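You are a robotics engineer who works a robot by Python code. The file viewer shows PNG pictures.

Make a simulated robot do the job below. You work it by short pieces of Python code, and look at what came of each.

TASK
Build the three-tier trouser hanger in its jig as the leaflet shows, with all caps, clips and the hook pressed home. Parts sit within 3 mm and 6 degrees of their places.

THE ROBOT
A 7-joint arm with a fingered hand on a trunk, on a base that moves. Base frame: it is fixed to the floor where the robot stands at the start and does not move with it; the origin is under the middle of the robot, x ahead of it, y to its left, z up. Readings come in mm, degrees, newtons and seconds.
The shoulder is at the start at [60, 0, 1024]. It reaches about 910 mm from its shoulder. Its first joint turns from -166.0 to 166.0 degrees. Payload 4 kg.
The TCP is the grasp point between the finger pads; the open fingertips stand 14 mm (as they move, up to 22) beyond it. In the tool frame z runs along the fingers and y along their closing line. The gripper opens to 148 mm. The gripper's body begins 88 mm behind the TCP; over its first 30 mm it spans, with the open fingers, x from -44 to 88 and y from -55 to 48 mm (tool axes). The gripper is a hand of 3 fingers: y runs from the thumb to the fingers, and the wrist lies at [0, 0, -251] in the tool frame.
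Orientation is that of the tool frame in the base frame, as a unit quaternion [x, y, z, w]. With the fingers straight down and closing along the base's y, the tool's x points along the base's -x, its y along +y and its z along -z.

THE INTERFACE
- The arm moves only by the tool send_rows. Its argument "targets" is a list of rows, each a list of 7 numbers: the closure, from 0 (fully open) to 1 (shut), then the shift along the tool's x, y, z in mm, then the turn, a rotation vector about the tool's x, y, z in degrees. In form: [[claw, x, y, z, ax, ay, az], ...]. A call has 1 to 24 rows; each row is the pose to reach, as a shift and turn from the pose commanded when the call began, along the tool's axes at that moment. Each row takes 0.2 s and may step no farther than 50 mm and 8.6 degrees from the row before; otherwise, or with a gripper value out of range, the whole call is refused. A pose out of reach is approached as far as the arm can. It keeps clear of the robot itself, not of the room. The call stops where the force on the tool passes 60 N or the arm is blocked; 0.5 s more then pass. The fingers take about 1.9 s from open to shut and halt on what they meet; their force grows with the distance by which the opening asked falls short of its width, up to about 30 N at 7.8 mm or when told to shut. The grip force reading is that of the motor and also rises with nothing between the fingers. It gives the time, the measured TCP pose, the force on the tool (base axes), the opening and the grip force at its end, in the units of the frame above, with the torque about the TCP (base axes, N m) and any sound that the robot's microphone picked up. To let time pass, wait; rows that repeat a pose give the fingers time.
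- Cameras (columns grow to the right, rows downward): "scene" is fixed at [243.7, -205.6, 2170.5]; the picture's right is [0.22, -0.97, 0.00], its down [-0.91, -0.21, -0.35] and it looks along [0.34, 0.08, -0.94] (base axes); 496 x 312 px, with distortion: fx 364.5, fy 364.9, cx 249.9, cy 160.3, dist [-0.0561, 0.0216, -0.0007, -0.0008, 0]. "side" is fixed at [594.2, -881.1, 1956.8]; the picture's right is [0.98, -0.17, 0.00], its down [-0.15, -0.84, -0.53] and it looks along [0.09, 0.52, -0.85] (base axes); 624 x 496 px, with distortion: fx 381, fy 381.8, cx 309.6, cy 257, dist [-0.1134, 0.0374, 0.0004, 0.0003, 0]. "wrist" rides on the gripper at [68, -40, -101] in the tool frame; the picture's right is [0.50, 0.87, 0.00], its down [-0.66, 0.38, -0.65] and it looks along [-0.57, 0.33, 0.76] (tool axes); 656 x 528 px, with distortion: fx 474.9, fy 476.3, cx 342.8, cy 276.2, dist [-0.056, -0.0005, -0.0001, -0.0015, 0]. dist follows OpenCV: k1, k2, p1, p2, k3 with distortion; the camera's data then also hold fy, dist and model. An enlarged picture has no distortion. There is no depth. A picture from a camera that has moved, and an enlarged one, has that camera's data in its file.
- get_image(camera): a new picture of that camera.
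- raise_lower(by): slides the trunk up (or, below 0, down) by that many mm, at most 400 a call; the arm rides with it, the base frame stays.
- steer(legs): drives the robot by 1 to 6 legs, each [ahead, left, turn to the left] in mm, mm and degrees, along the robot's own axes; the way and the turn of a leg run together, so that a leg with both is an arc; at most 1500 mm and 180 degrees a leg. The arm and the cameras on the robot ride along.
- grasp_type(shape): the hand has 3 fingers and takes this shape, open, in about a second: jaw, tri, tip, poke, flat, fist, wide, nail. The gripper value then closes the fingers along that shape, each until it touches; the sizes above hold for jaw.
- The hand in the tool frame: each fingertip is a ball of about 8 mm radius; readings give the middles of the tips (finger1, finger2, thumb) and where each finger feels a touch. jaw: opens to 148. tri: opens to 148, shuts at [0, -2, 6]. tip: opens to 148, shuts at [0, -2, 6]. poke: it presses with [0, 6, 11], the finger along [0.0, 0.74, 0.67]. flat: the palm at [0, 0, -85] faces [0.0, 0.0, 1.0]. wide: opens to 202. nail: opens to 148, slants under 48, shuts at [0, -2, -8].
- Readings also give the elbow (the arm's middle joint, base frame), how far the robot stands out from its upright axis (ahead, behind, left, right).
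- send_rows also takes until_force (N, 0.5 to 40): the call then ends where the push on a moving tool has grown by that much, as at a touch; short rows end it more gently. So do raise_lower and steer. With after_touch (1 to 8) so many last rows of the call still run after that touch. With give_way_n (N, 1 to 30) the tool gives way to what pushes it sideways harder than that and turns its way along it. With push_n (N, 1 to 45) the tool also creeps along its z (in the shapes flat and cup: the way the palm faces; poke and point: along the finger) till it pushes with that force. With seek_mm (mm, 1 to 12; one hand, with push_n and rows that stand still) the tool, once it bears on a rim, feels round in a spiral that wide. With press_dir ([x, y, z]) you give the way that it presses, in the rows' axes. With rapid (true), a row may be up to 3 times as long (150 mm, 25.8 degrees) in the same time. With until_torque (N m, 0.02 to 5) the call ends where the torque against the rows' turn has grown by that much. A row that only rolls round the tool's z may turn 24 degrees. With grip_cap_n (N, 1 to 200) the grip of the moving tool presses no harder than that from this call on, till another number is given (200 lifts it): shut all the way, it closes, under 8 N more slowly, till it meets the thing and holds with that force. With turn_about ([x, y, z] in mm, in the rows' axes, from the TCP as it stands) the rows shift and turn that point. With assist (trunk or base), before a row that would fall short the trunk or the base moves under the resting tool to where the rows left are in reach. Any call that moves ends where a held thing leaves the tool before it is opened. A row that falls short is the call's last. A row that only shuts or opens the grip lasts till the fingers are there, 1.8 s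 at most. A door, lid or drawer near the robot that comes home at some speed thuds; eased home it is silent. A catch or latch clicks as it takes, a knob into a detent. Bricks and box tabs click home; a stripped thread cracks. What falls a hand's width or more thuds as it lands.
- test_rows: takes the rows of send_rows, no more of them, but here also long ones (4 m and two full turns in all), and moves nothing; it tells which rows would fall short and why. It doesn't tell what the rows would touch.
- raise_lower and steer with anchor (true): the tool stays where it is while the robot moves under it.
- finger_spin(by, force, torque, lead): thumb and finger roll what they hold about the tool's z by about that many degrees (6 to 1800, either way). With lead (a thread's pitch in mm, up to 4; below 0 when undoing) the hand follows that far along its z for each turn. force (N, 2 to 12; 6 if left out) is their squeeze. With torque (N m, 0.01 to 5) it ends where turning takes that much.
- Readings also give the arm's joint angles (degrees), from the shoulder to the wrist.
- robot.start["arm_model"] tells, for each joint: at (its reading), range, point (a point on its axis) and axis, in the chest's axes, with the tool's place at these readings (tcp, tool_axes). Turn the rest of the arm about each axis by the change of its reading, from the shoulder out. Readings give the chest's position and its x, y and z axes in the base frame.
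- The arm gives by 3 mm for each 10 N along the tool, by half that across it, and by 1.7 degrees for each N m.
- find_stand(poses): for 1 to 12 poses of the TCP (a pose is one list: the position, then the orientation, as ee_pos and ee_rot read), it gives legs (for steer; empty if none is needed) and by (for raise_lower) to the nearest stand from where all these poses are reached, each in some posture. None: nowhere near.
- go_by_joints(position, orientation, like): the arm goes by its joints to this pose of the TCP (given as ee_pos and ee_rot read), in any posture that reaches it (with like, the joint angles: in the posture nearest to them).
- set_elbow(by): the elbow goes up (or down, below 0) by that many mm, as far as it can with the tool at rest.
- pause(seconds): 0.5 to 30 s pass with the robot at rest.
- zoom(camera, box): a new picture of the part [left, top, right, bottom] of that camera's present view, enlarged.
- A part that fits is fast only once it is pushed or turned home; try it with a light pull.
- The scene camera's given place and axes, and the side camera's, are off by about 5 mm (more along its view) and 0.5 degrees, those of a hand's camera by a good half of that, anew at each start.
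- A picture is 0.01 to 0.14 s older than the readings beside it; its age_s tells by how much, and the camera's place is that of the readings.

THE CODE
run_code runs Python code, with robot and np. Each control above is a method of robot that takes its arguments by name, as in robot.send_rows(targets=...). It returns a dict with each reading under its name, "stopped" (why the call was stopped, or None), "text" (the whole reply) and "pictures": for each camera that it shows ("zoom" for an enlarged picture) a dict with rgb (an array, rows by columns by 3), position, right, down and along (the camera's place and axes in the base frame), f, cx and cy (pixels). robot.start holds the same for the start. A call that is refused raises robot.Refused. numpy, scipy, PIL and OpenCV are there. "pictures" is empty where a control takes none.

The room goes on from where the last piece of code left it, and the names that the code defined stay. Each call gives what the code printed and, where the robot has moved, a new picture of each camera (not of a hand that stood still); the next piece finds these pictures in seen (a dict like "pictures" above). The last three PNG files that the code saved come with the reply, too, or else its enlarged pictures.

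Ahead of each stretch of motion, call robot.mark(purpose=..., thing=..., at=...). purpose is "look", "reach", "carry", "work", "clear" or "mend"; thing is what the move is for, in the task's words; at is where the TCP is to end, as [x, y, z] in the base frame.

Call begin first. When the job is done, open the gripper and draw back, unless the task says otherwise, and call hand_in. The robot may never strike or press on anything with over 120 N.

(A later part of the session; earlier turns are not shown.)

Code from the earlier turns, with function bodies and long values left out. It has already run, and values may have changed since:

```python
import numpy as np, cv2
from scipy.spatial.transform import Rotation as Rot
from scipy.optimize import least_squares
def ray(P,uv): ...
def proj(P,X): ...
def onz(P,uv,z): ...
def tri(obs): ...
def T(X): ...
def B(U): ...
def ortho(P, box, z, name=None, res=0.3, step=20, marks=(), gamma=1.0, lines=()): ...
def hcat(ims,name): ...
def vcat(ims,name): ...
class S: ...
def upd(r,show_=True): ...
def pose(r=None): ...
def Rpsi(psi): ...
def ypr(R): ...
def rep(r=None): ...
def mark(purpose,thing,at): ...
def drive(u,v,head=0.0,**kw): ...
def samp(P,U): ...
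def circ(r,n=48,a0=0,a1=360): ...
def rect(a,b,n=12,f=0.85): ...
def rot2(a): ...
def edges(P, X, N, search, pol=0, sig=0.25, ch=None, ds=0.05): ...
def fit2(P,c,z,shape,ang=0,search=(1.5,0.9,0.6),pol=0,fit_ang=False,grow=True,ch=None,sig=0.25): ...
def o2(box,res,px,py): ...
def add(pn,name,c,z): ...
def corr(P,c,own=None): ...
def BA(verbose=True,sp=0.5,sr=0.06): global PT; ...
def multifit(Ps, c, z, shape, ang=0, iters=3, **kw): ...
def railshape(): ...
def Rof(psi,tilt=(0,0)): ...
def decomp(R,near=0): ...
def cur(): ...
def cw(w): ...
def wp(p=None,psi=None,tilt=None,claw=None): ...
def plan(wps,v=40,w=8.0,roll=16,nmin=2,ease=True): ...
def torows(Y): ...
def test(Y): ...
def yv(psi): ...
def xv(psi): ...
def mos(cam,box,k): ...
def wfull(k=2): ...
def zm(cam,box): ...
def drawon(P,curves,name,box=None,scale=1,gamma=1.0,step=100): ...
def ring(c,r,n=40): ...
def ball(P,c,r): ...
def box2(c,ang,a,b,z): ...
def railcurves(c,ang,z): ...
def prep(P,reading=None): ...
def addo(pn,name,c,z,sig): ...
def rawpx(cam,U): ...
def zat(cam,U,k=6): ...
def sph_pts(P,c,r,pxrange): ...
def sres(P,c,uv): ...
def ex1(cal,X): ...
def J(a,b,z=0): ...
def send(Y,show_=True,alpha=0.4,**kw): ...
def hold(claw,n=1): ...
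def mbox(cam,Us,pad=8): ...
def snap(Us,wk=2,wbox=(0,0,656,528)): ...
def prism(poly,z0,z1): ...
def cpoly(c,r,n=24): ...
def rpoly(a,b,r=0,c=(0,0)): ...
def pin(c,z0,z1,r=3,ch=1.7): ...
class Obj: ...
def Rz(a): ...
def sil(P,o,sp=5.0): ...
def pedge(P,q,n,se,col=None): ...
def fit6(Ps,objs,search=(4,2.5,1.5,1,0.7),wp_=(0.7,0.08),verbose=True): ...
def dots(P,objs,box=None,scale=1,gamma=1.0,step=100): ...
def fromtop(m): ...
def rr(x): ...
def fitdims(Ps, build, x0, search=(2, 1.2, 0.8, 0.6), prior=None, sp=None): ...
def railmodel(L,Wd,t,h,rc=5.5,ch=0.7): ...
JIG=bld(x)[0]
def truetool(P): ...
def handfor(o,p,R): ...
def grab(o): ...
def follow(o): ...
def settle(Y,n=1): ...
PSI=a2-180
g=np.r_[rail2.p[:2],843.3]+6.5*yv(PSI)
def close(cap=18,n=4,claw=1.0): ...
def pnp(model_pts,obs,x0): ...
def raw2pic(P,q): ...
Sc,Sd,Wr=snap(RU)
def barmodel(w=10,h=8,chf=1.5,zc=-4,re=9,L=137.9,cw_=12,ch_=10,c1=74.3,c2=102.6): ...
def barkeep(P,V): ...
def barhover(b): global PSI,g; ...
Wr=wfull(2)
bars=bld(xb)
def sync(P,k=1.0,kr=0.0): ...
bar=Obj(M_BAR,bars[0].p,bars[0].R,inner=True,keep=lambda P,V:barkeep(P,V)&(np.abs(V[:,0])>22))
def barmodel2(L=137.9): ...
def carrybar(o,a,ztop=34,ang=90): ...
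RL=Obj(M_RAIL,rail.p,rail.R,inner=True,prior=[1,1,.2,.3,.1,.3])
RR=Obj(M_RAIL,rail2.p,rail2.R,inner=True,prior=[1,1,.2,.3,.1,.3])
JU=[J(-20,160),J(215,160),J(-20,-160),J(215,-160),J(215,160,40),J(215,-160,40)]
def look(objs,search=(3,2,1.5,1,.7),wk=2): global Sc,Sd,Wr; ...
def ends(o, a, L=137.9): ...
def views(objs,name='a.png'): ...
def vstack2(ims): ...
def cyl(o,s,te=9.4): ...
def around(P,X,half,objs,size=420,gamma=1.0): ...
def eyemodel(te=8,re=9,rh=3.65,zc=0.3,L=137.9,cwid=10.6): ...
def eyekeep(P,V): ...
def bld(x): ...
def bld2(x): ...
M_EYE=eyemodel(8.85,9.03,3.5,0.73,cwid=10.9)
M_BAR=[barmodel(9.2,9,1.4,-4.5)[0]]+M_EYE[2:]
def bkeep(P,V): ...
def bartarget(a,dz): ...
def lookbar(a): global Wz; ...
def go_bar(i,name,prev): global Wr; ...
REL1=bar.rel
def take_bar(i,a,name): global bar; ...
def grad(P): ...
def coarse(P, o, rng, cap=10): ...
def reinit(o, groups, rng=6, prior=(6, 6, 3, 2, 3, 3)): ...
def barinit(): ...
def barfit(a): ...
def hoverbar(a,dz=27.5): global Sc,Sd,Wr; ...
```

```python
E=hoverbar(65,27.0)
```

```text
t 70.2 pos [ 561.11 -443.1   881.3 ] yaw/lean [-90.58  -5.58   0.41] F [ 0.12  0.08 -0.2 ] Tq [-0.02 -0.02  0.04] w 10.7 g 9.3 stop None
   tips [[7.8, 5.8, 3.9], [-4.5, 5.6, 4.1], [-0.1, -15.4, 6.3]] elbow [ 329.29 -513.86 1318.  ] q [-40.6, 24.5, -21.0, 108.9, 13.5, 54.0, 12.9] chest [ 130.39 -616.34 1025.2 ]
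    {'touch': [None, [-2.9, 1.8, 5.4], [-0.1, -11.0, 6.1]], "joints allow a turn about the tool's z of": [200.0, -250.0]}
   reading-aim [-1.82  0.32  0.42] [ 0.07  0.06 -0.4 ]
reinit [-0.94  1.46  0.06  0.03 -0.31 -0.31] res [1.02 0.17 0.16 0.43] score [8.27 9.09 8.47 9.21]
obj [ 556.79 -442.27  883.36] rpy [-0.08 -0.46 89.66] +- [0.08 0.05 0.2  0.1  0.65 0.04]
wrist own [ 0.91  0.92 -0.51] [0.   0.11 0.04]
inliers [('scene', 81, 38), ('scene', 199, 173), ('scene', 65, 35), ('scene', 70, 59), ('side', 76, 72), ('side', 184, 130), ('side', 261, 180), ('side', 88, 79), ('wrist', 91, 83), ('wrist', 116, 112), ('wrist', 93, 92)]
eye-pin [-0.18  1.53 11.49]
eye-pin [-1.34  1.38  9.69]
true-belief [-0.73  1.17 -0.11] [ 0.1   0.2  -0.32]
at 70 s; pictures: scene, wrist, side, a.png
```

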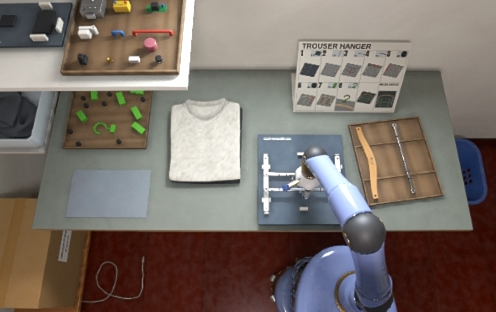

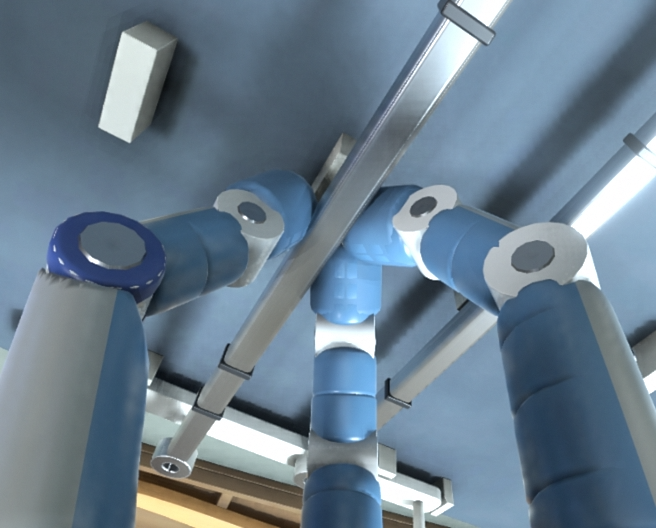

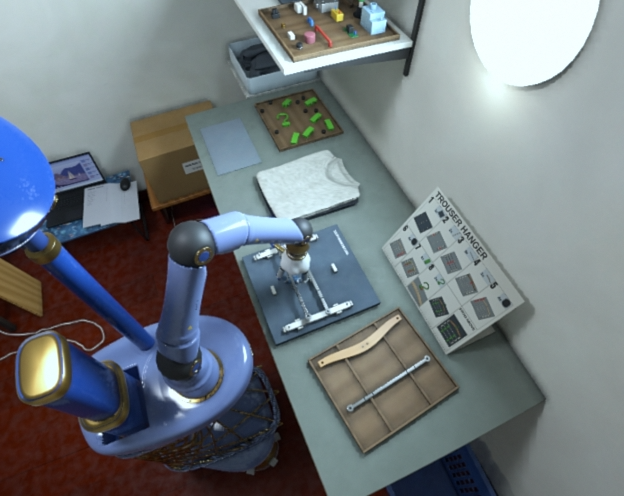

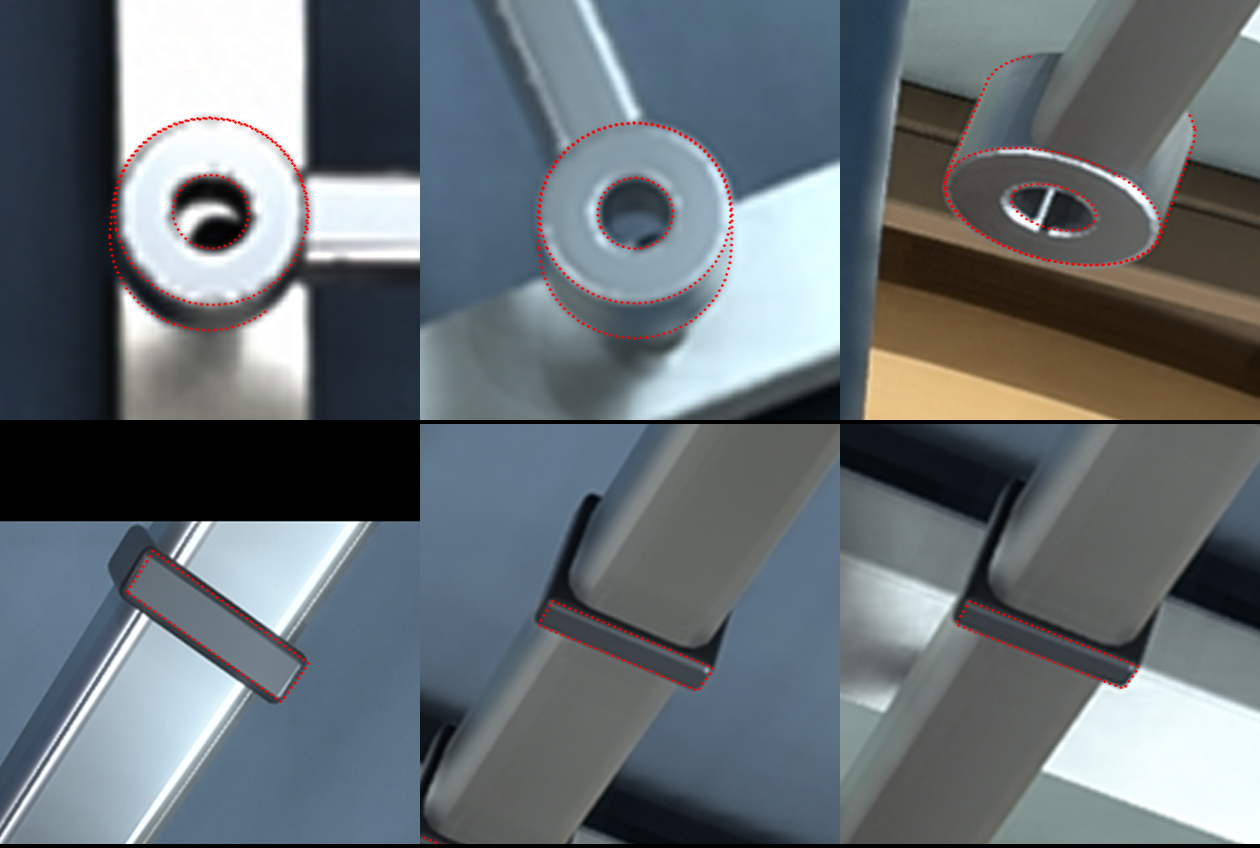

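```python
def seatbar(a,z0=26.6):
    global Sc,Sd,Wr
    Y=plan([handfor(bar,*bartarget(a,z0)),handfor(bar,*bartarget(a,22)),handfor(bar,*bartarget(a,7))],v=1.8,w=0.3,nmin=4)
    print(len(Y)); r=send(Y,until_force=3); follow(bar); print(bar.p)
    Sc,Sd,Wr=snap(JU); return barfit(a)
E=seatbar(65)
```

```text
16
t 74.1 pos [ 561.62 -444.96  861.8 ] yaw/lean [-90.03  -5.66  -0.27] F [-0.23 -0.56  1.7 ] Tq [0.02 0.02 0.  ] w 10.6 g 9.9 stop stopped in row 16: the force on the tool changed by as much as was asked; the commanded pose now lies on the row's line, as far along as the tool got
   tips [[7.8, 5.8, 3.9], [-5.3, 5.5, 4.0], [-0.1, -15.4, 6.3]] elbow [ 334.8  -508.96 1311.5 ] q [-40.0, 26.6, -20.4, 109.5, 13.9, 51.5, 12.0] chest [ 130.39 -616.34 1025.2 ]
    {'touch': [None, [-2.2, 1.9, 5.2], [0.5, -9.6, 5.9]], "joints allow a turn about the tool's z of": [200.0, -250.0], 'stopped in row 16': "the force on the tool changed by as much as was asked; the commanded pose now lies on the row's line, as far along as the tool got"}
time: 74.1
ee_pos: [645.7, -310.6, 861.8]
ee_rot: [0.624, 0.78, -0.04, -0.029]
ft_force: [-0.1, -0.6, 1.7]
wrist_torque: [0.02, 0.02, 0.0]
width: 10.6
grasp_force: 9.9
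shape: jaw
fingertips: [[7.8, 5.8, 3.9], [-5.3, 5.5, 4.0], [-0.1, -15.4, 6.3]]
touch: [-, [-2.2, 1.9, 5.2], [0.5, -9.6, 5.9]]
joint 
[ 556.21 -444.97  864.41]
reinit [ 1.4  -0.07 -3.55  0.23  1.61  0.32] res [3.94 0.39 0.07 1.  ] score [8.5  8.48 7.41 8.61]
obj [ 557.43 -444.43  860.94] rpy [ 0.2   1.63 90.24] +- [0.11 0.06 0.29 0.13 0.77 0.05]
wrist own [1.25 0.92 0.28] [ 0.06  0.02 -0.01]
inliers [('scene', 70, 33), ('scene', 200, 136), ('scene', 77, 37), ('scene', 68, 62), ('side', 70, 50), ('side', 152, 102), ('side', 265, 131), ('side', 93, 73), ('wrist', 71, 59), ('wrist', 97, 85), ('wrist', 98, 94)]
eye-pin [ -0.94  -0.67 -15.96]
eye-pin [ 0.71 -0.72 -7.7 ]
true-belief [1.55 0.67 0.2 ] [0.07 0.04 0.01]
at 74 s; pictures: scene, wrist, side, a.png
```

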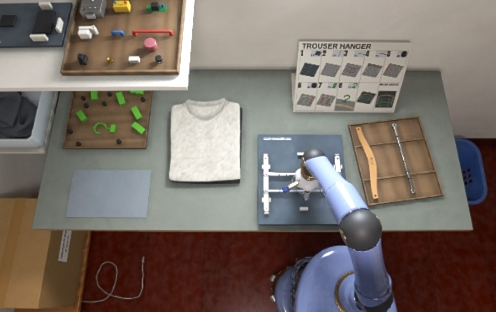

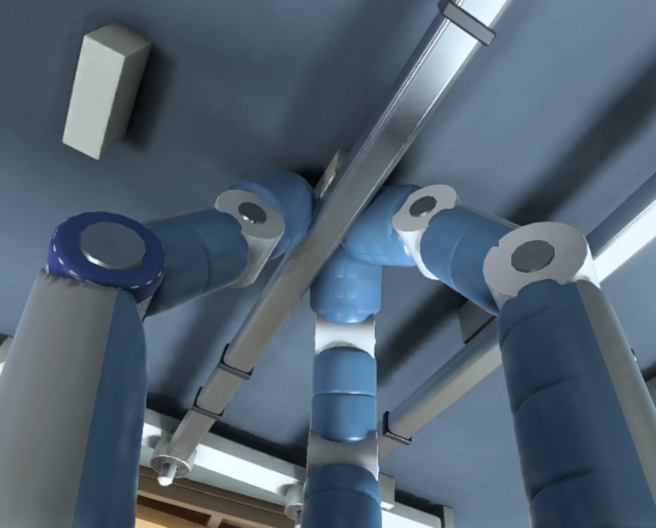

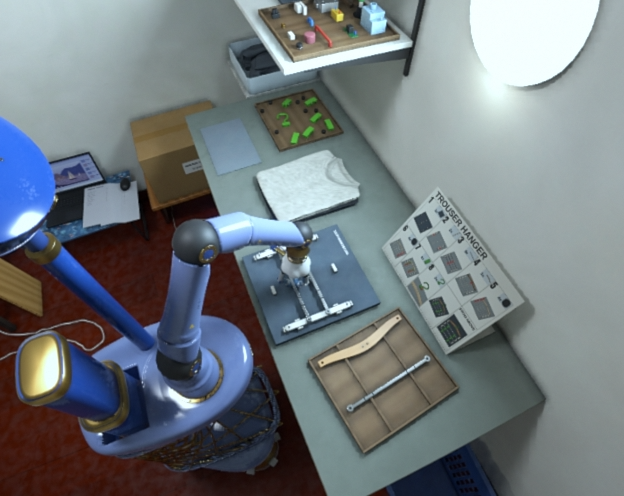

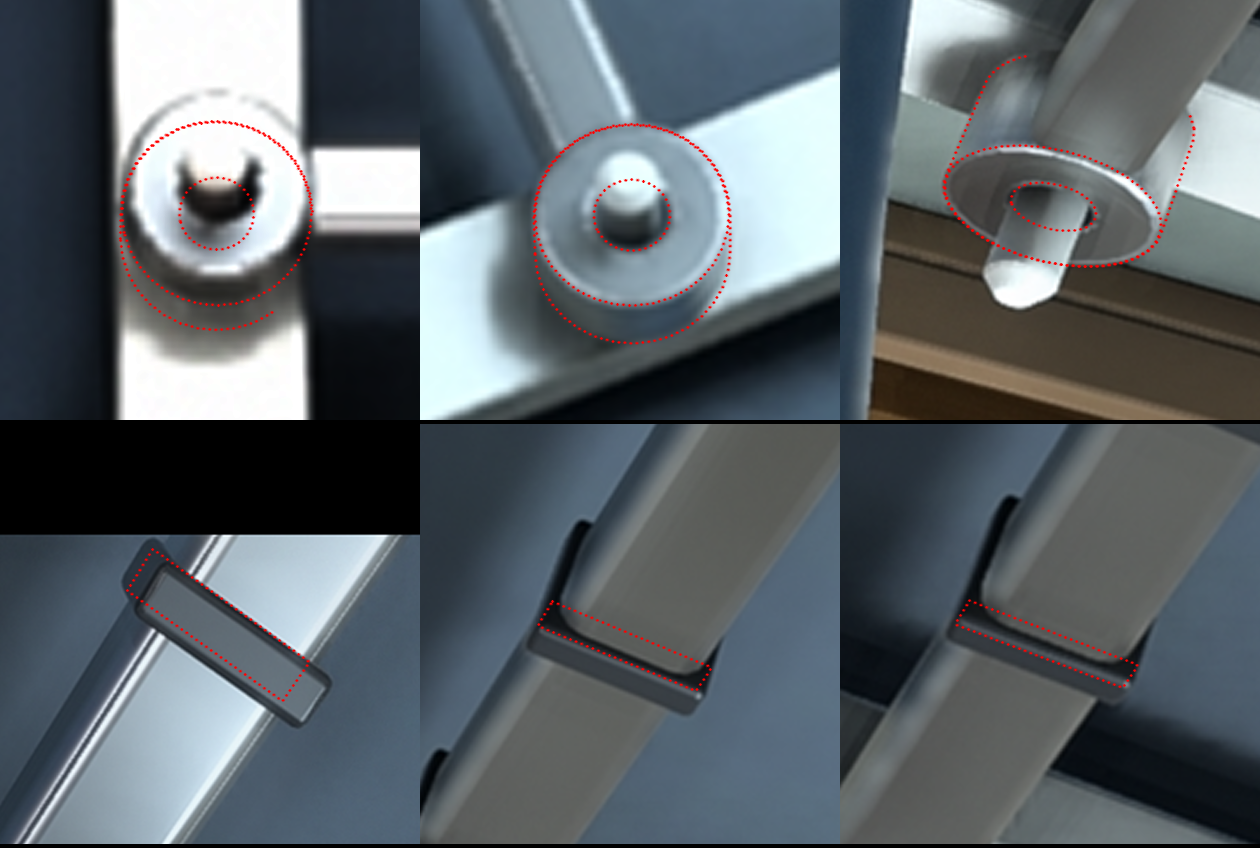

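```python
for b in bars: b.m=M_BAR; b.keep=barkeep
go_bar(2,'third bar','second bar')
```

```text
17
t 79.6 pos [ 698.81 -853.72  867.2 ] yaw/lean [-172.42    0.01    0.23] F [ 0.27 -0.16  0.4 ] Tq [ 0.04 -0.06 -0.03] w 30.1 g 0.1 stop None
   tips [[19.0, 11.2, 6.2], [-20.4, 11.6, 6.1], [0.1, -23.0, 6.7]] elbow [ 465.36 -654.21 1220.6 ] q [3.1, 49.7, -38.4, 74.7, 31.5, 66.1, 38.2] chest [ 129.96 -615.53 1025.5 ]
    {"joints allow a turn about the tool's z of": [150.0, -260.0]}
   reading-aim [-2.73 -0.04  1.2 ] [ 0.23 -0.01  0.06]
wrist own [ 0.92  0.73 -0.94] [-0.   -0.    0.05]
inliers [('wrist', 322, 218)]
true-belief [-0.13  0.09  0.17] [ 0.11 -0.02  0.13]
at 80 s; pictures: scene, wrist, side, a.png
```

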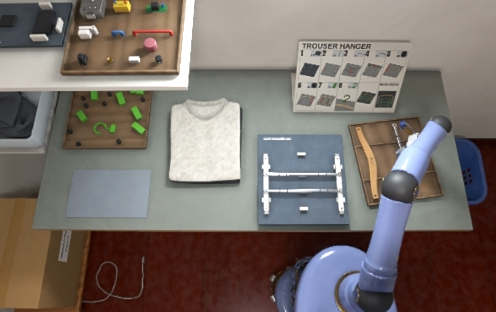

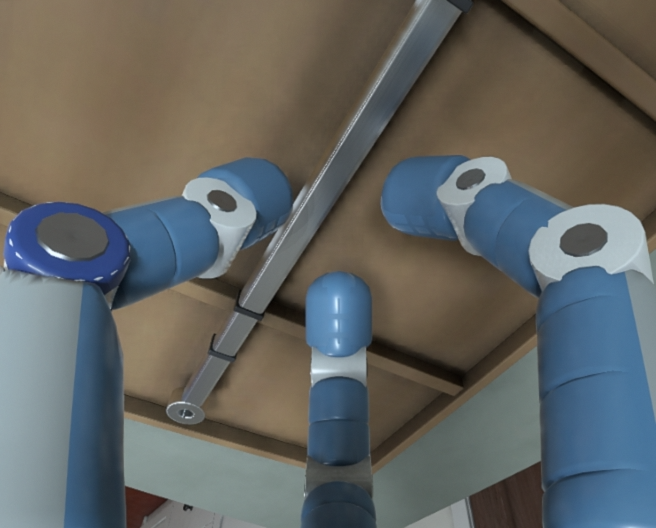

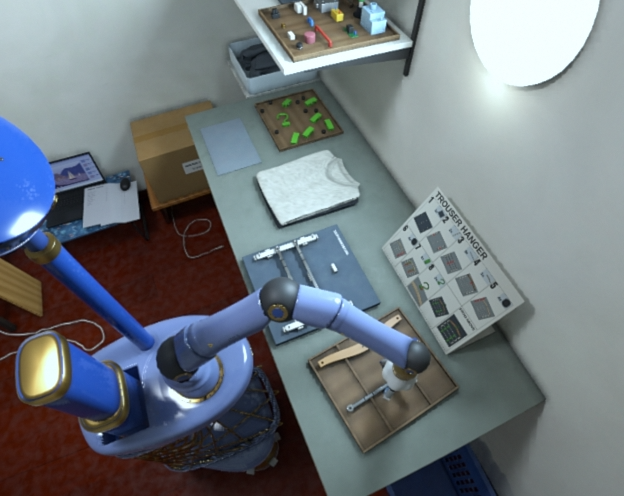

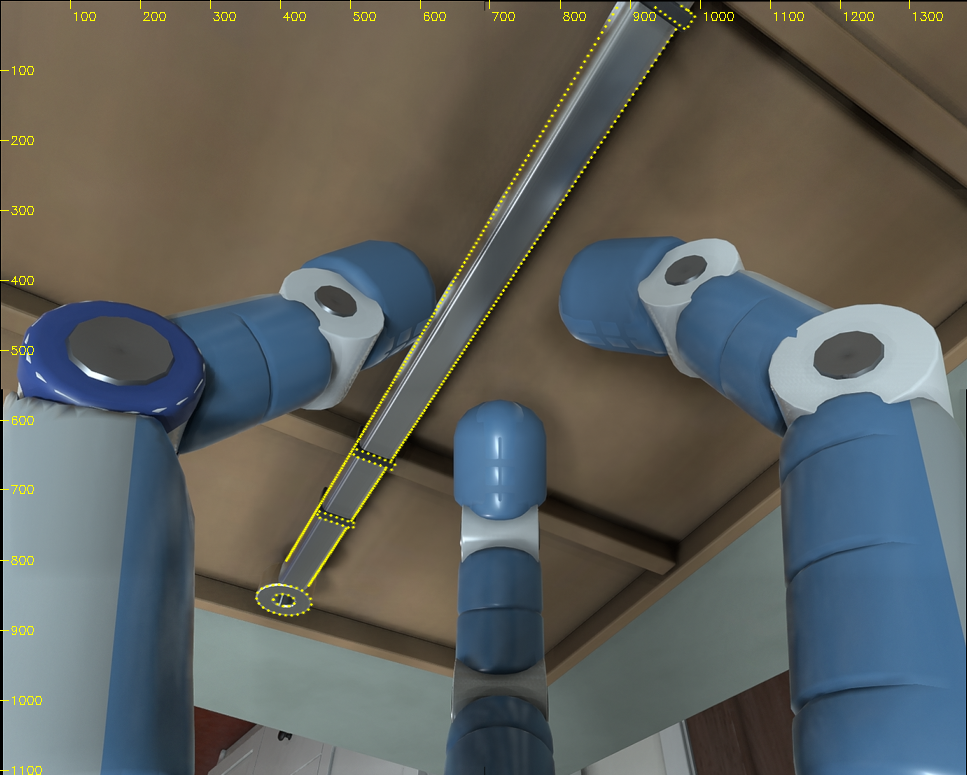

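```python
r=send(plan([wp([g[0],g[1],856],PSI,(0,0)),wp(g)],v=6),until_force=4,alpha=0)
if not r['stopped']:
    r=close(10)
    if r['grasp_force']>6:
        bar=Obj(M_EYE,bars[2].p,bars[2].R,inner=True,keep=bkeep)
        bar.rel=(np.array([0.8,-5.9,0.0]),Rot.from_euler('x',0,degrees=True).as_matrix()@REL1[1]); follow(bar)
        mark('carry','third bar',J(0,0,9)+[5,0,0])
        r=carrybar(bar,0,33)
        Sc,Sd,Wr=snap(JU); E=barfit(0)
```

```text
t 81.3 pos [ 700.49 -855.84  842.2 ] yaw/lean [-172.31    0.1    -0.35] F [-0.08 -0.8  -0.8 ] Tq [-0.02 -0.04  0.02] w 30.1 g 0.0 stop None
   tips [[19.0, 11.2, 6.2], [-20.4, 11.6, 6.1], [0.1, -23.0, 6.7]] elbow [ 471.79 -656.17 1214.  ] q [3.4, 51.9, -37.5, 75.3, 32.2, 63.1, 37.8] chest [ 130.03 -615.65 1025.5 ]
    {"joints allow a turn about the tool's z of": [150.0, -260.0]}
   reading-aim [-1.05 -2.16  0.2 ] [-0.35 -0.1   0.17]
t 83.2 pos [ 700.45 -855.52  842.1 ] yaw/lean [-172.31    0.1    -0.35] F [ 0.46 -1.13  0.  ] Tq [ 0.01  0.03 -0.04] w 11.2 g 10.0 stop None
   tips [[7.6, 6.9, 3.5], [-4.5, 5.3, 5.2], [0.2, -15.3, 6.5]] elbow [ 473.52 -652.57 1208.8 ] q [3.4, 51.9, -37.5, 75.4, 32.2, 63.1, 37.9] chest [ 130.06 -615.55 1025.5 ]
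    {'mean force': [-0.09, -0.01, 0.36], 'touch': [[4.8, 3.1, 4.0], [-3.1, 1.7, 4.9], [-0.1, -9.5, 5.7]], "joints allow a turn about the tool's z of": [150.0, -260.0]}
19 (array([ 498.38, -445.13,  888.36]), np.float64(-90.64082423153397), array([1.32, 2.69]), None)
t 87.7 pos [ 498.79 -445.35  886.4 ] yaw/lean [-90.99  -2.52   0.79] F [-0.11  0.43 -0.4 ] Tq [0.03 0.   0.01] w 11.3 g 9.7 stop None
   tips [[7.5, 5.0, 3.6], [-3.9, 5.5, 3.6], [0.2, -15.3, 6.5]] elbow [ 277.51 -547.1  1345.7 ] q [-43.4, 13.3, -17.5, 123.4, 8.2, 46.1, 21.5] chest [ 130.57 -615.98 1024.8 ]
    {'touch': [None, [-2.7, 2.1, 5.1], [-0.1, -10.5, 5.4]], "joints allow a turn about the tool's z of": [200.0, -200.0]}
   reading-aim [ 0.42 -0.23 -1.96] [-0.55 -0.16 -0.35]
reinit [ 0.87  0.85  0.18 -0.12 -0.52  0.59] res [0.29 0.31 0.11 0.26] score [8.63 8.44 8.33 8.6 ]
obj [ 493.26 -443.53  889.56] rpy [-2.4  -0.62 90.69] +- [0.1  0.06 0.26 0.12 0.75 0.04]
wrist own [ 0.04  0.07 -0.32] [-0.02  0.03  0.04]
inliers [('scene', 75, 38), ('scene', 205, 138), ('scene', 108, 55), ('scene', 67, 53), ('side', 78, 73), ('side', 178, 133), ('side', 259, 120), ('side', 86, 67), ('wrist', 79, 63), ('wrist', 52, 40), ('wrist', 36, 33)]
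eye-pin [-1.19  0.32 18.02]
eye-pin [ 2.6   0.13 15.61]
true-belief [ 0.79 -0.22 -1.19] [-0.39 -0.06 -0.14]
at 88 s; pictures: scene, wrist, side, a.png
```

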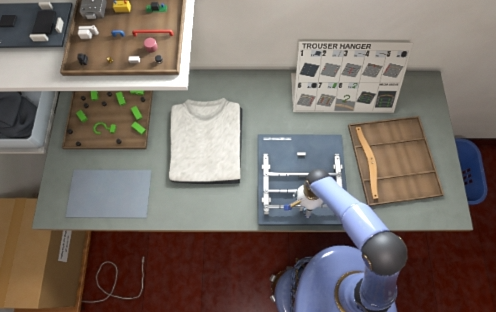

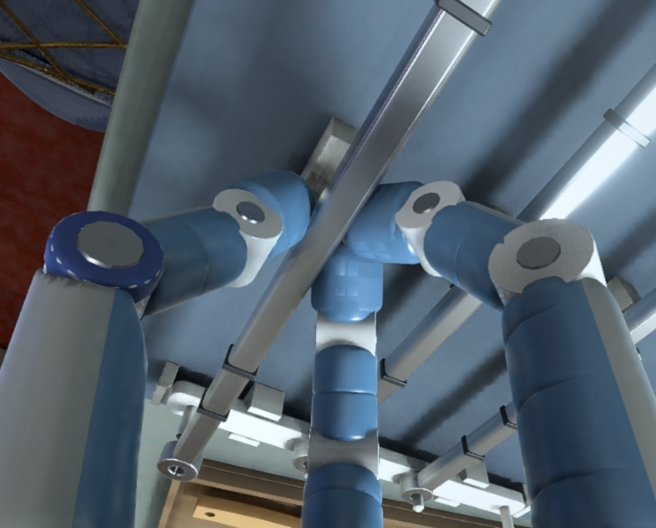

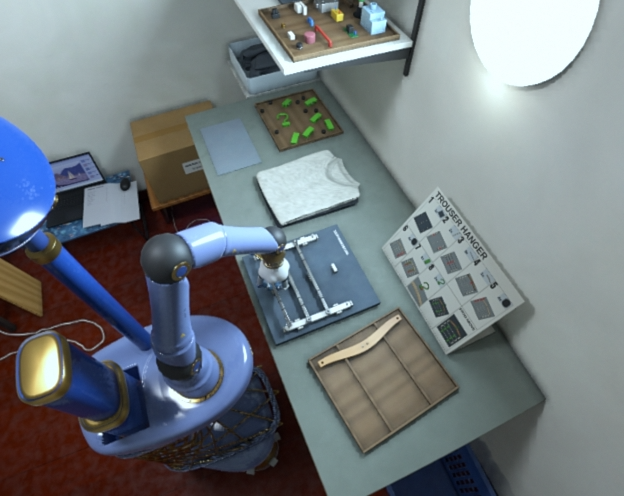

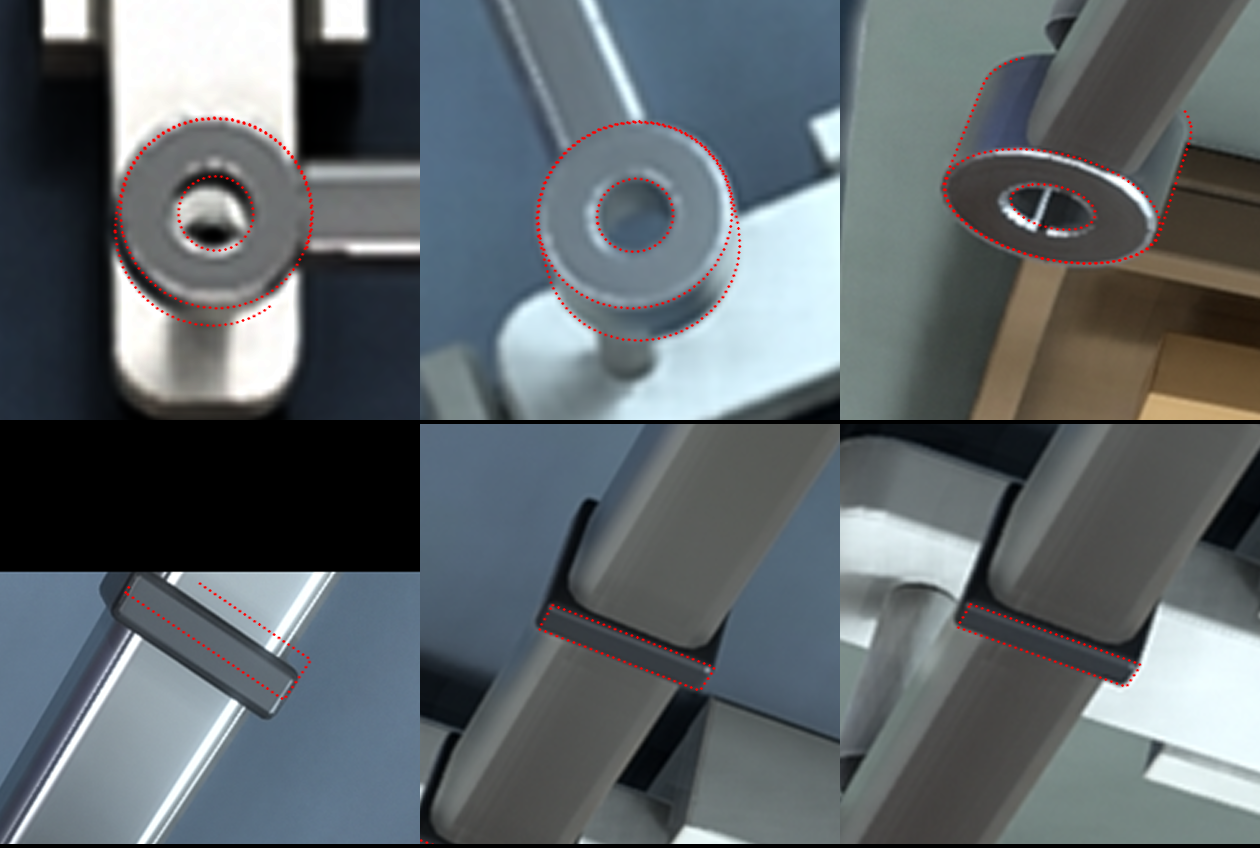

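```python
placed=[]
for a in(130,65):
    p,R=bartarget(a,8.9); placed.append(Obj(M_EYE[2:4]+M_EYE[6:],p,R,inner=True,prior=[.5,.5,.2,.5,.1,.2]))
M_STOP=[np.r_[prism(rpoly(6.5,16,0,(97.5+s*113.0,b)),-15.5,-4),prism(rpoly(4.7,16,0,(97.5+s*113.9,b)),-4,-0.8)] for s in(-1,1) for b in(-137.9,137.9)]
fit6([Sc,Sd],placed,search=(1.5,1,.7),verbose=True)
for o in placed: o.free=False
def barinit():
    fit6([Wr],[RL,RR,JIG]+placed,search=(4,3,2,1),wp_=(1.5,.08),verbose=False)
    e=lambda s:([M_EYE[2+(s>0)],M_EYE[4+(s>0)]],[s*137.9,0,-0.3])
    G=[(Sc,*e(1)),(Sd,*e(-1)),(Wr,*e(-1))]+[(Wr,[prism(rpoly(2.3,11.4,0,(c,0)),0,0.75)],[c,0,0.7]) for c in(60.58,)]
    reinit(bar,G)
def barfit(a,init=True):
    if init: barinit()
    fit6([Sc,Sd,Wr],[bar,RL,RR,JIG]+placed,search=(2,1.5,1.2,.9,.7,.5),wp_=(1.5,.08)); E=ends(bar,a); sync(Wr); grab(bar)
    vcat([np.hstack([around(Sc,E[0][0],20,[bar],420,2),around(Sd,E[1][0],20,[bar]),around(Wr,E[1][0],20,[bar])]),np.hstack([around(Wr,bar.p+bar.R@[s,0,0],14,[bar]) for s in(60,-60,-89)])],'a.png'); return E
E=barfit(0)
```

```text
obj [ 622.96 -443.78  864.92] rpy [-0.    0.01 89.89] +- [0.09 0.07 0.14 0.09 0.1  0.04]
obj [ 557.57 -444.03  864.85] rpy [-0.   -0.32 90.  ] +- [0.1  0.1  0.17 0.11 0.1  0.05]
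inliers [('scene', 61, 34), ('scene', 45, 23), ('side', 91, 63), ('side', 59, 45)]
reinit [-0.04  0.26 -0.22 -0.17 -0.37 -0.05] res [0.46 0.28 0.11 0.43] score [8.38 8.47 9.02 8.87]
obj [ 493.45 -443.05  888.15] rpy [-2.68 -0.46 90.64] +- [0.09 0.05 0.22 0.1  0.71 0.04]
wrist own [ 0.26  1.52 -0.8 ] [-0.01  0.09  0.01]
inliers [('scene', 73, 29), ('scene', 205, 138), ('scene', 108, 55), ('scene', 67, 53), ('scene', 61, 36), ('scene', 45, 21), ('side', 80, 74), ('side', 178, 133), ('side', 259, 120), ('side', 86, 67), ('side', 92, 58), ('side', 59, 46), ('wrist', 103, 93), ('wrist', 131, 125), ('wrist', 51, 47), ('wrist', 32, 27), ('wrist', 30, 20)]
eye-pin [-0.87  0.8  16.23]
eye-pin [ 2.68  0.61 14.58]
true-belief [ 0.08  1.44 -0.52] [-0.39 -0.   -0.18]
at 88 s; pictures: a.png
```

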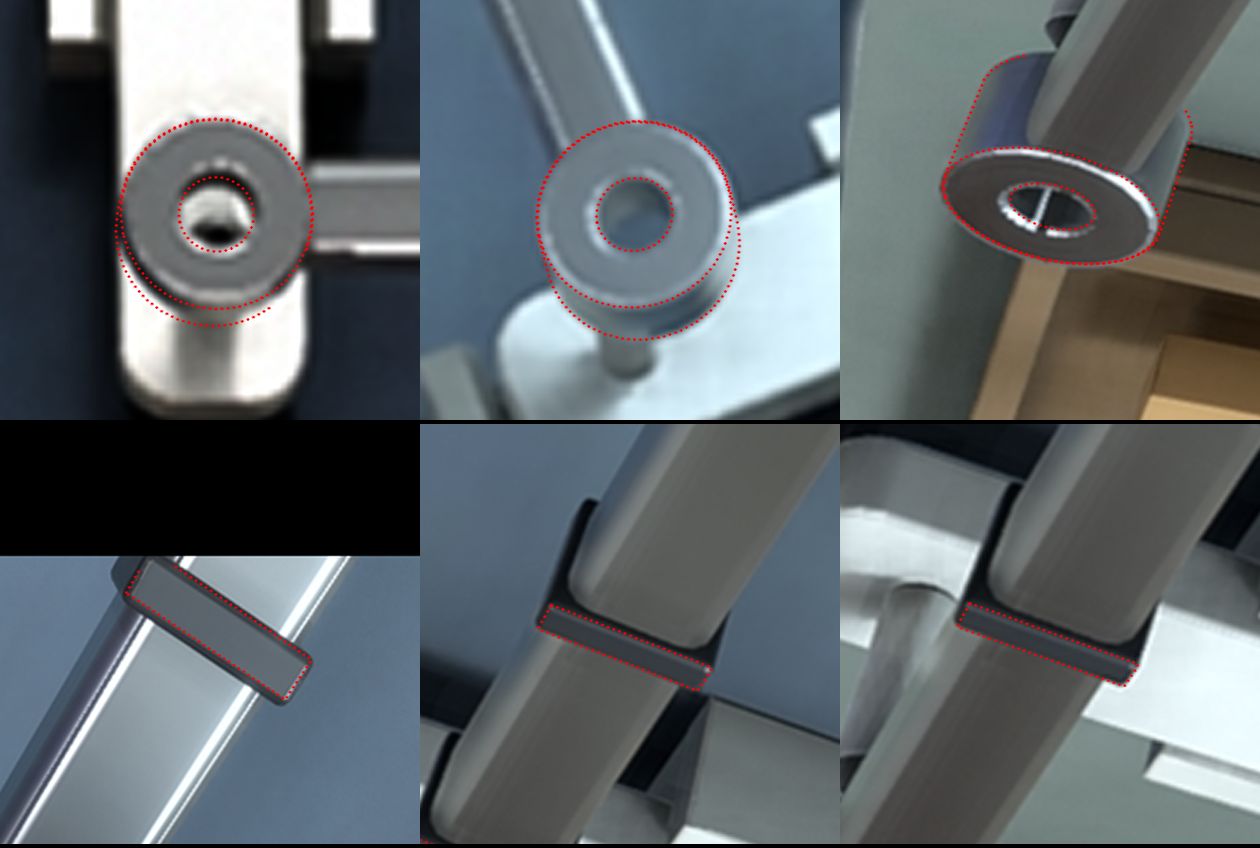

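```python
E=hoverbar(0,27.8)
```

```text
t 88.9 pos [ 497.61 -445.6   882.2 ] yaw/lean [-91.46  -5.29   0.82] F [-0.35 -0.64 -1.1 ] Tq [-0.02 -0.01 -0.01] w 11.3 g 10.0 stop None
   tips [[7.5, 5.0, 3.6], [-3.7, 5.4, 4.9], [0.2, -15.3, 6.5]] elbow [ 287.08 -539.21 1340.4 ] q [-44.8, 15.6, -20.4, 121.8, 11.3, 48.6, 18.5] chest [ 130.19 -616.3  1025.2 ]
    {'touch': [[4.7, 2.0, 4.2], [-1.8, 1.3, 5.2], [0.3, -10.3, 4.6]], "joints allow a turn about the tool's z of": [200.0, -200.0]}
   reading-aim [-0.77 -0.8   0.95] [ 0.07 -0.02  0.02]
reinit [ 0.61 -0.44  1.38 -0.11 -1.24 -0.5 ] res [0.22 0.23 0.15 0.42] score [8.69 8.84 8.65 9.13]
obj [ 493.44 -444.15  884.48] rpy [-0.11 -1.06 89.37] +- [0.08 0.05 0.23 0.11 0.66 0.04]
wrist own [ 0.66  1.01 -0.21] [0.04 0.03 0.01]
inliers [('scene', 97, 45), ('scene', 203, 143), ('scene', 108, 56), ('scene', 60, 54), ('scene', 64, 37), ('scene', 49, 23), ('side', 79, 72), ('side', 163, 121), ('side', 259, 123), ('side', 87, 72), ('side', 92, 58), ('side', 54, 42), ('wrist', 98, 88), ('wrist', 121, 112), ('wrist', 37, 37), ('wrist', 25, 20), ('wrist', 32, 22)]
eye-pin [ 2.17 -0.31 13.99]
eye-pin [-0.39 -0.46  9.48]
true-belief [ 0.67 -0.05  0.95] [0.15 0.06 0.07]
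at 89 s; pictures: scene, wrist, side, a.png
```

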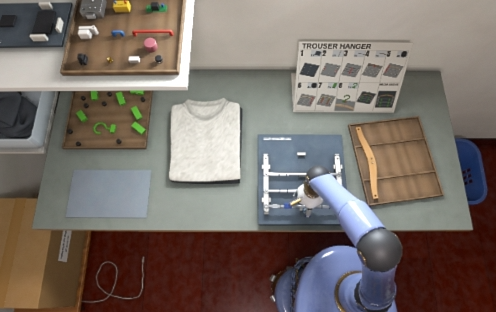

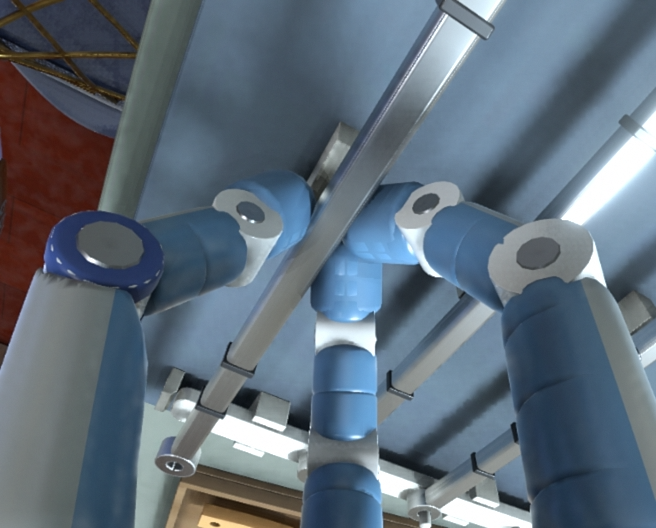

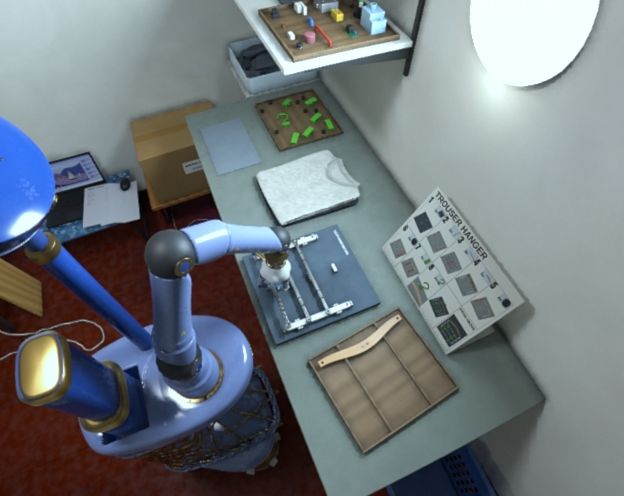

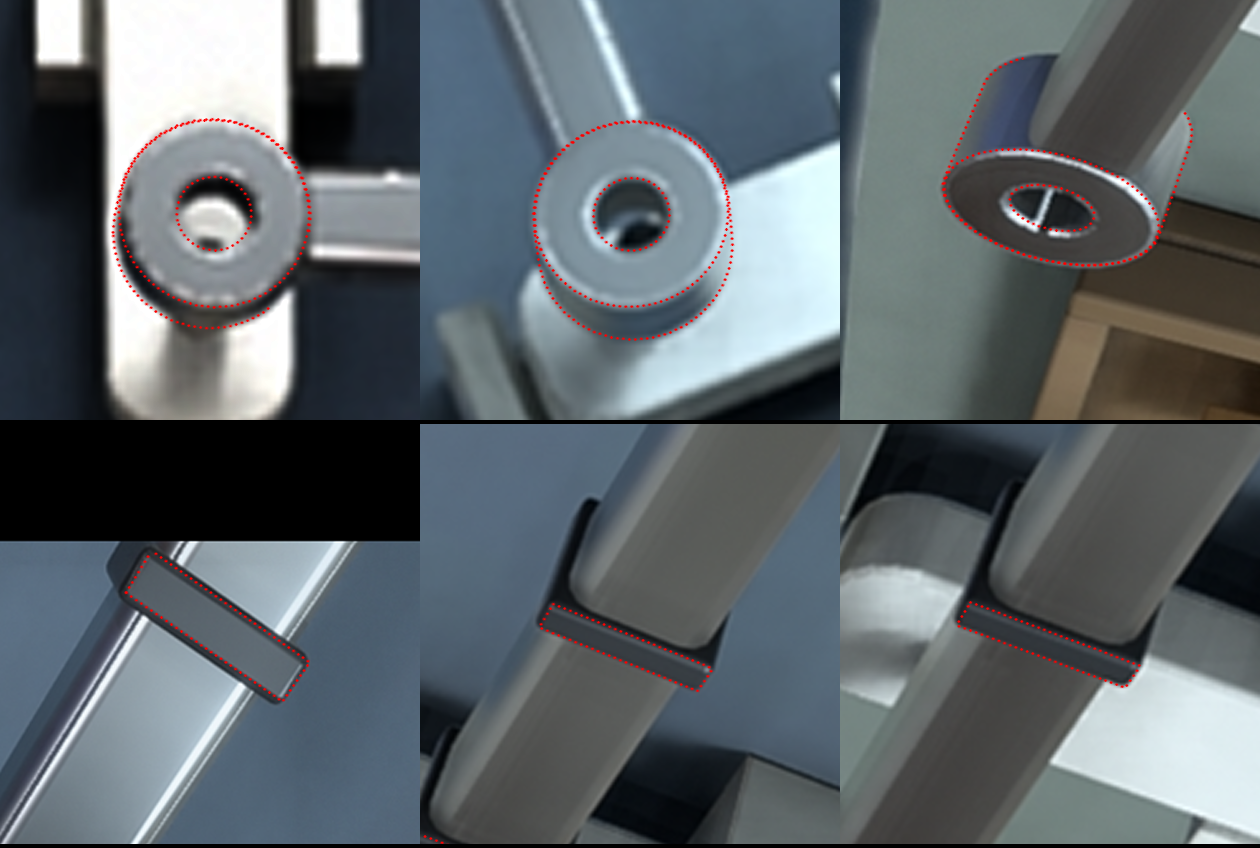

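```python
def seatbar(a,z0=26.6):
    global Sc,Sd,Wr
    Y=plan([handfor(bar,*bartarget(a,z0)),handfor(bar,*bartarget(a,22)),handfor(bar,*bartarget(a,7))],v=1.8,w=0.35,nmin=4)
    print(len(Y)); r=send(Y,until_force=3); follow(bar); print(bar.p)
    Sc,Sd,Wr=snap(JU); bar.p,bar.R=bartarget(a,9); return barfit(a,False)
E=seatbar(0,27.2)
```

```text
19
t 92.2 pos [ 496.77 -447.05  869.8 ] yaw/lean [-91.01  -5.32  -0.1 ] F [-0.51 -0.91  1.4 ] Tq [-0.04 -0.03  0.  ] w 10.4 g 9.9 stop stopped in row 14: the force on the tool changed by as much as was asked; the commanded pose now lies on the row's line, as far along as the tool got
   tips [[7.5, 5.0, 3.6], [-3.7, 5.4, 4.9], [-0.1, -16.0, 6.4]] elbow [ 294.7  -530.88 1338.7 ] q [-44.9, 17.2, -20.0, 122.2, 10.9, 46.9, 18.7] chest [ 130.1  -616.28 1025.2 ]
    {'touch': [[5.2, 2.1, 3.2], [-2.4, 1.0, 6.4], [-0.3, -10.4, 5.7]], "joints allow a turn about the tool's z of": [200.0, -260.0], 'stopped in row 14': "the force on the tool changed by as much as was asked; the commanded pose now lies on the row's line, as far along as the tool got"}
time: 92.2
ee_pos: [582.9, -326.9, 869.8]
ee_rot: [0.631, 0.775, -0.037, -0.028]
ft_force: [-0.3, -1.0, 1.4]
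wrist_torque: [-0.03, -0.04, 0.0]
width: 10.4
grasp_force: 9.9
shape: jaw
fingertips: [[7.5, 5.0, 3.6], [-3.7, 5.4, 4.9], [-0.1, -16.0, 6.4]]
touch: [[5.2, 2.1, 3.2], [-2.4, 1.0, 6.4], [-0.3,
[ 491.16 -446.37  872.07]
obj [ 491.64 -443.35  870.02] rpy [-1.99 -2.57 90.14] +- [0.12 0.06 0.41 0.18 1.13 0.05]
wrist own [ 1.12  0.4  -1.18] [ 0.04 -0.08 -0.03]
inliers [('scene', 69, 38), ('scene', 184, 81), ('scene', 110, 50), ('scene', 50, 47), ('scene', 68, 41), ('scene', 44, 18), ('side', 73, 61), ('side', 151, 94), ('side', 203, 82), ('side', 98, 70), ('side', 89, 55), ('side', 55, 45), ('wrist', 47, 41), ('wrist', 99, 92), ('wrist', 9, 9), ('wrist', 19, 18), ('wrist', 13, 11)]
eye-pin [-1.49  0.38  3.17]
eye-pin [-0.33  0.44 -8.62]
true-belief [ 2.1   0.62 -0.71] [-0.01 -0.08  0.03]
at 92 s; pictures: scene, wrist, side, a.png
```

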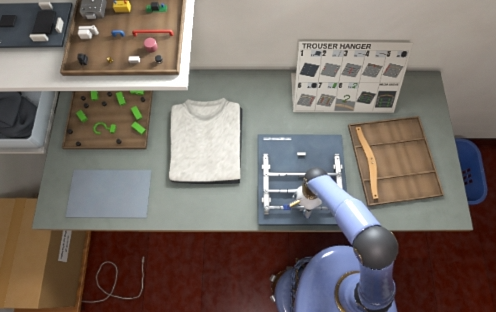

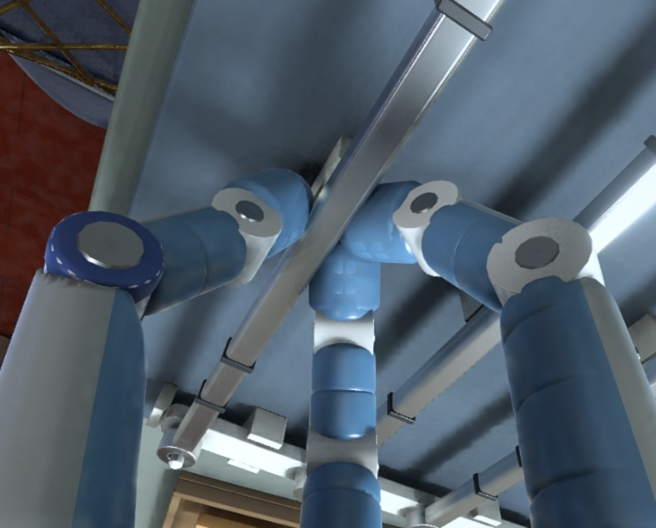

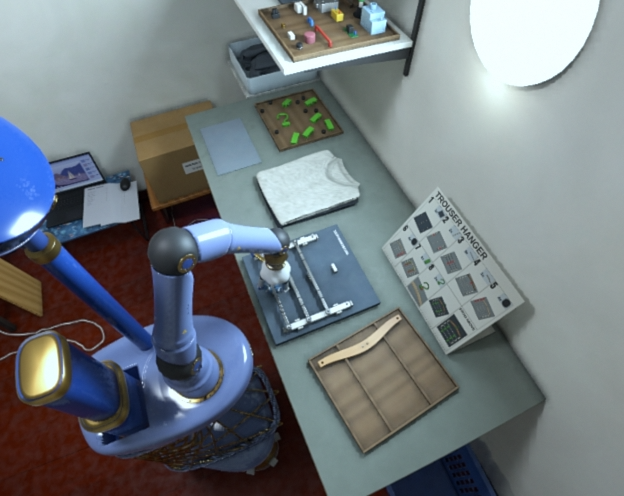

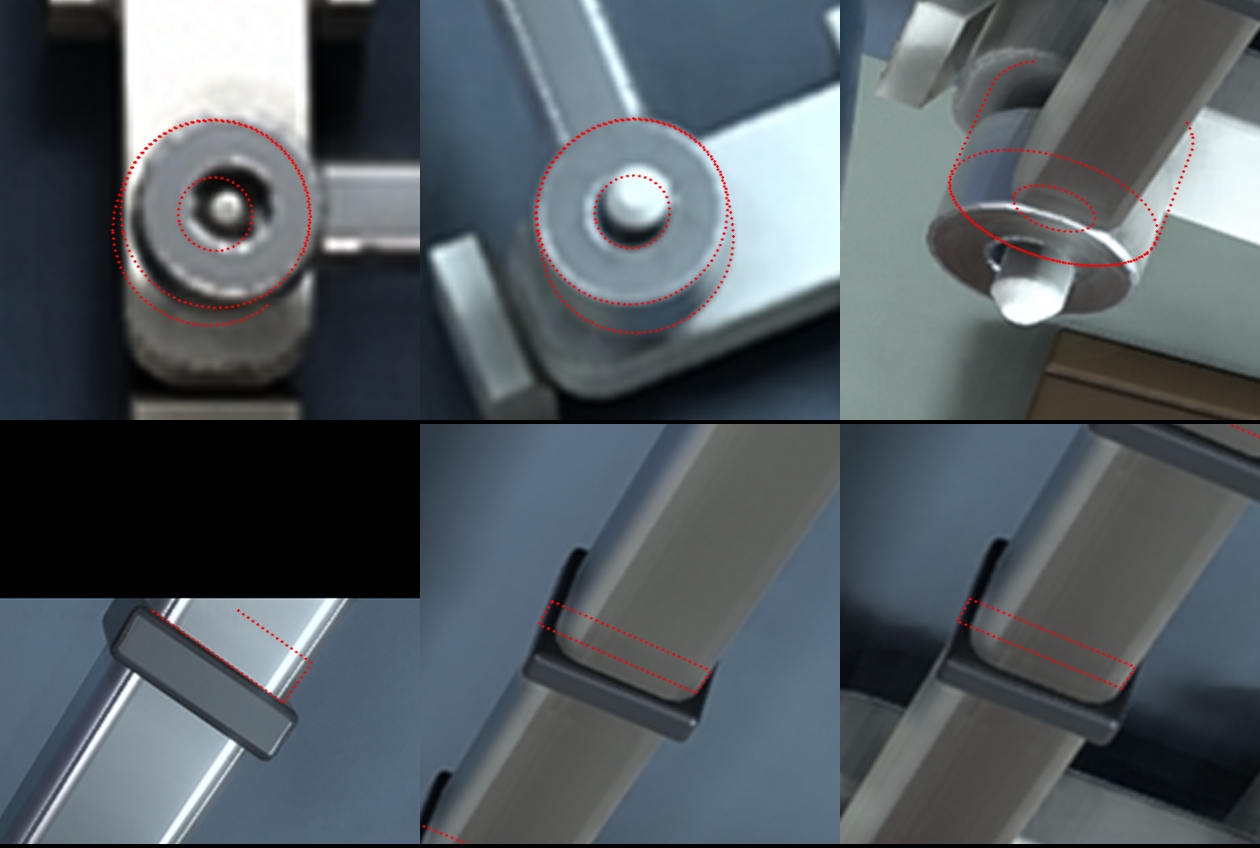

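```python
bar.p=np.array([492.3,-444.8,872.]); bar.R=Rz(90)
barinit()
fit6([Sc,Sd,Wr],[bar,RL,RR,JIG]+placed,search=(1.2,.9,.7,.5),wp_=(1.5,.08)); E=ends(bar,0); sync(Wr); grab(bar)
vcat([np.hstack([around(Sc,E[0][0],20,[bar,RL],420,2),around(Sd,E[1][0],20,[bar,RR]),around(Wr,E[1][0],20,[bar,RR])]),np.hstack([around(Wr,bar.p+bar.R@[s,0,0],14,[bar]) for s in(60,-60,-89)])],'a.png')
```

```text
reinit [-0.42  0.1   0.23 -0.1  -1.83 -0.17] res [0.78 0.21 0.12 0.71] score [9.11 8.64 8.03 9.28]
obj [ 491.72 -444.61  872.65] rpy [-2.44 -2.22 89.98] +- [0.1  0.06 0.29 0.14 0.95 0.05]
wrist own [ 0.6  -0.34 -0.19] [-0.03  0.04  0.05]
inliers [('scene', 68, 37), ('scene', 184, 81), ('scene', 110, 50), ('scene', 50, 47), ('scene', 68, 41), ('scene', 44, 18), ('side', 69, 63), ('side', 151, 94), ('side', 203, 82), ('side', 98, 70), ('side', 89, 55), ('side', 55, 45), ('wrist', 67, 56), ('wrist', 44, 33), ('wrist', 25, 22), ('wrist', 8, 8), ('wrist', 15, 13)]
eye-pin [-1.02 -0.85  4.96]
eye-pin [-0.64 -0.86 -5.15]
true-belief [-0.62 -0.82  1.01] [-0.07  0.03  0.11]
at 92 s; pictures: a.png
```

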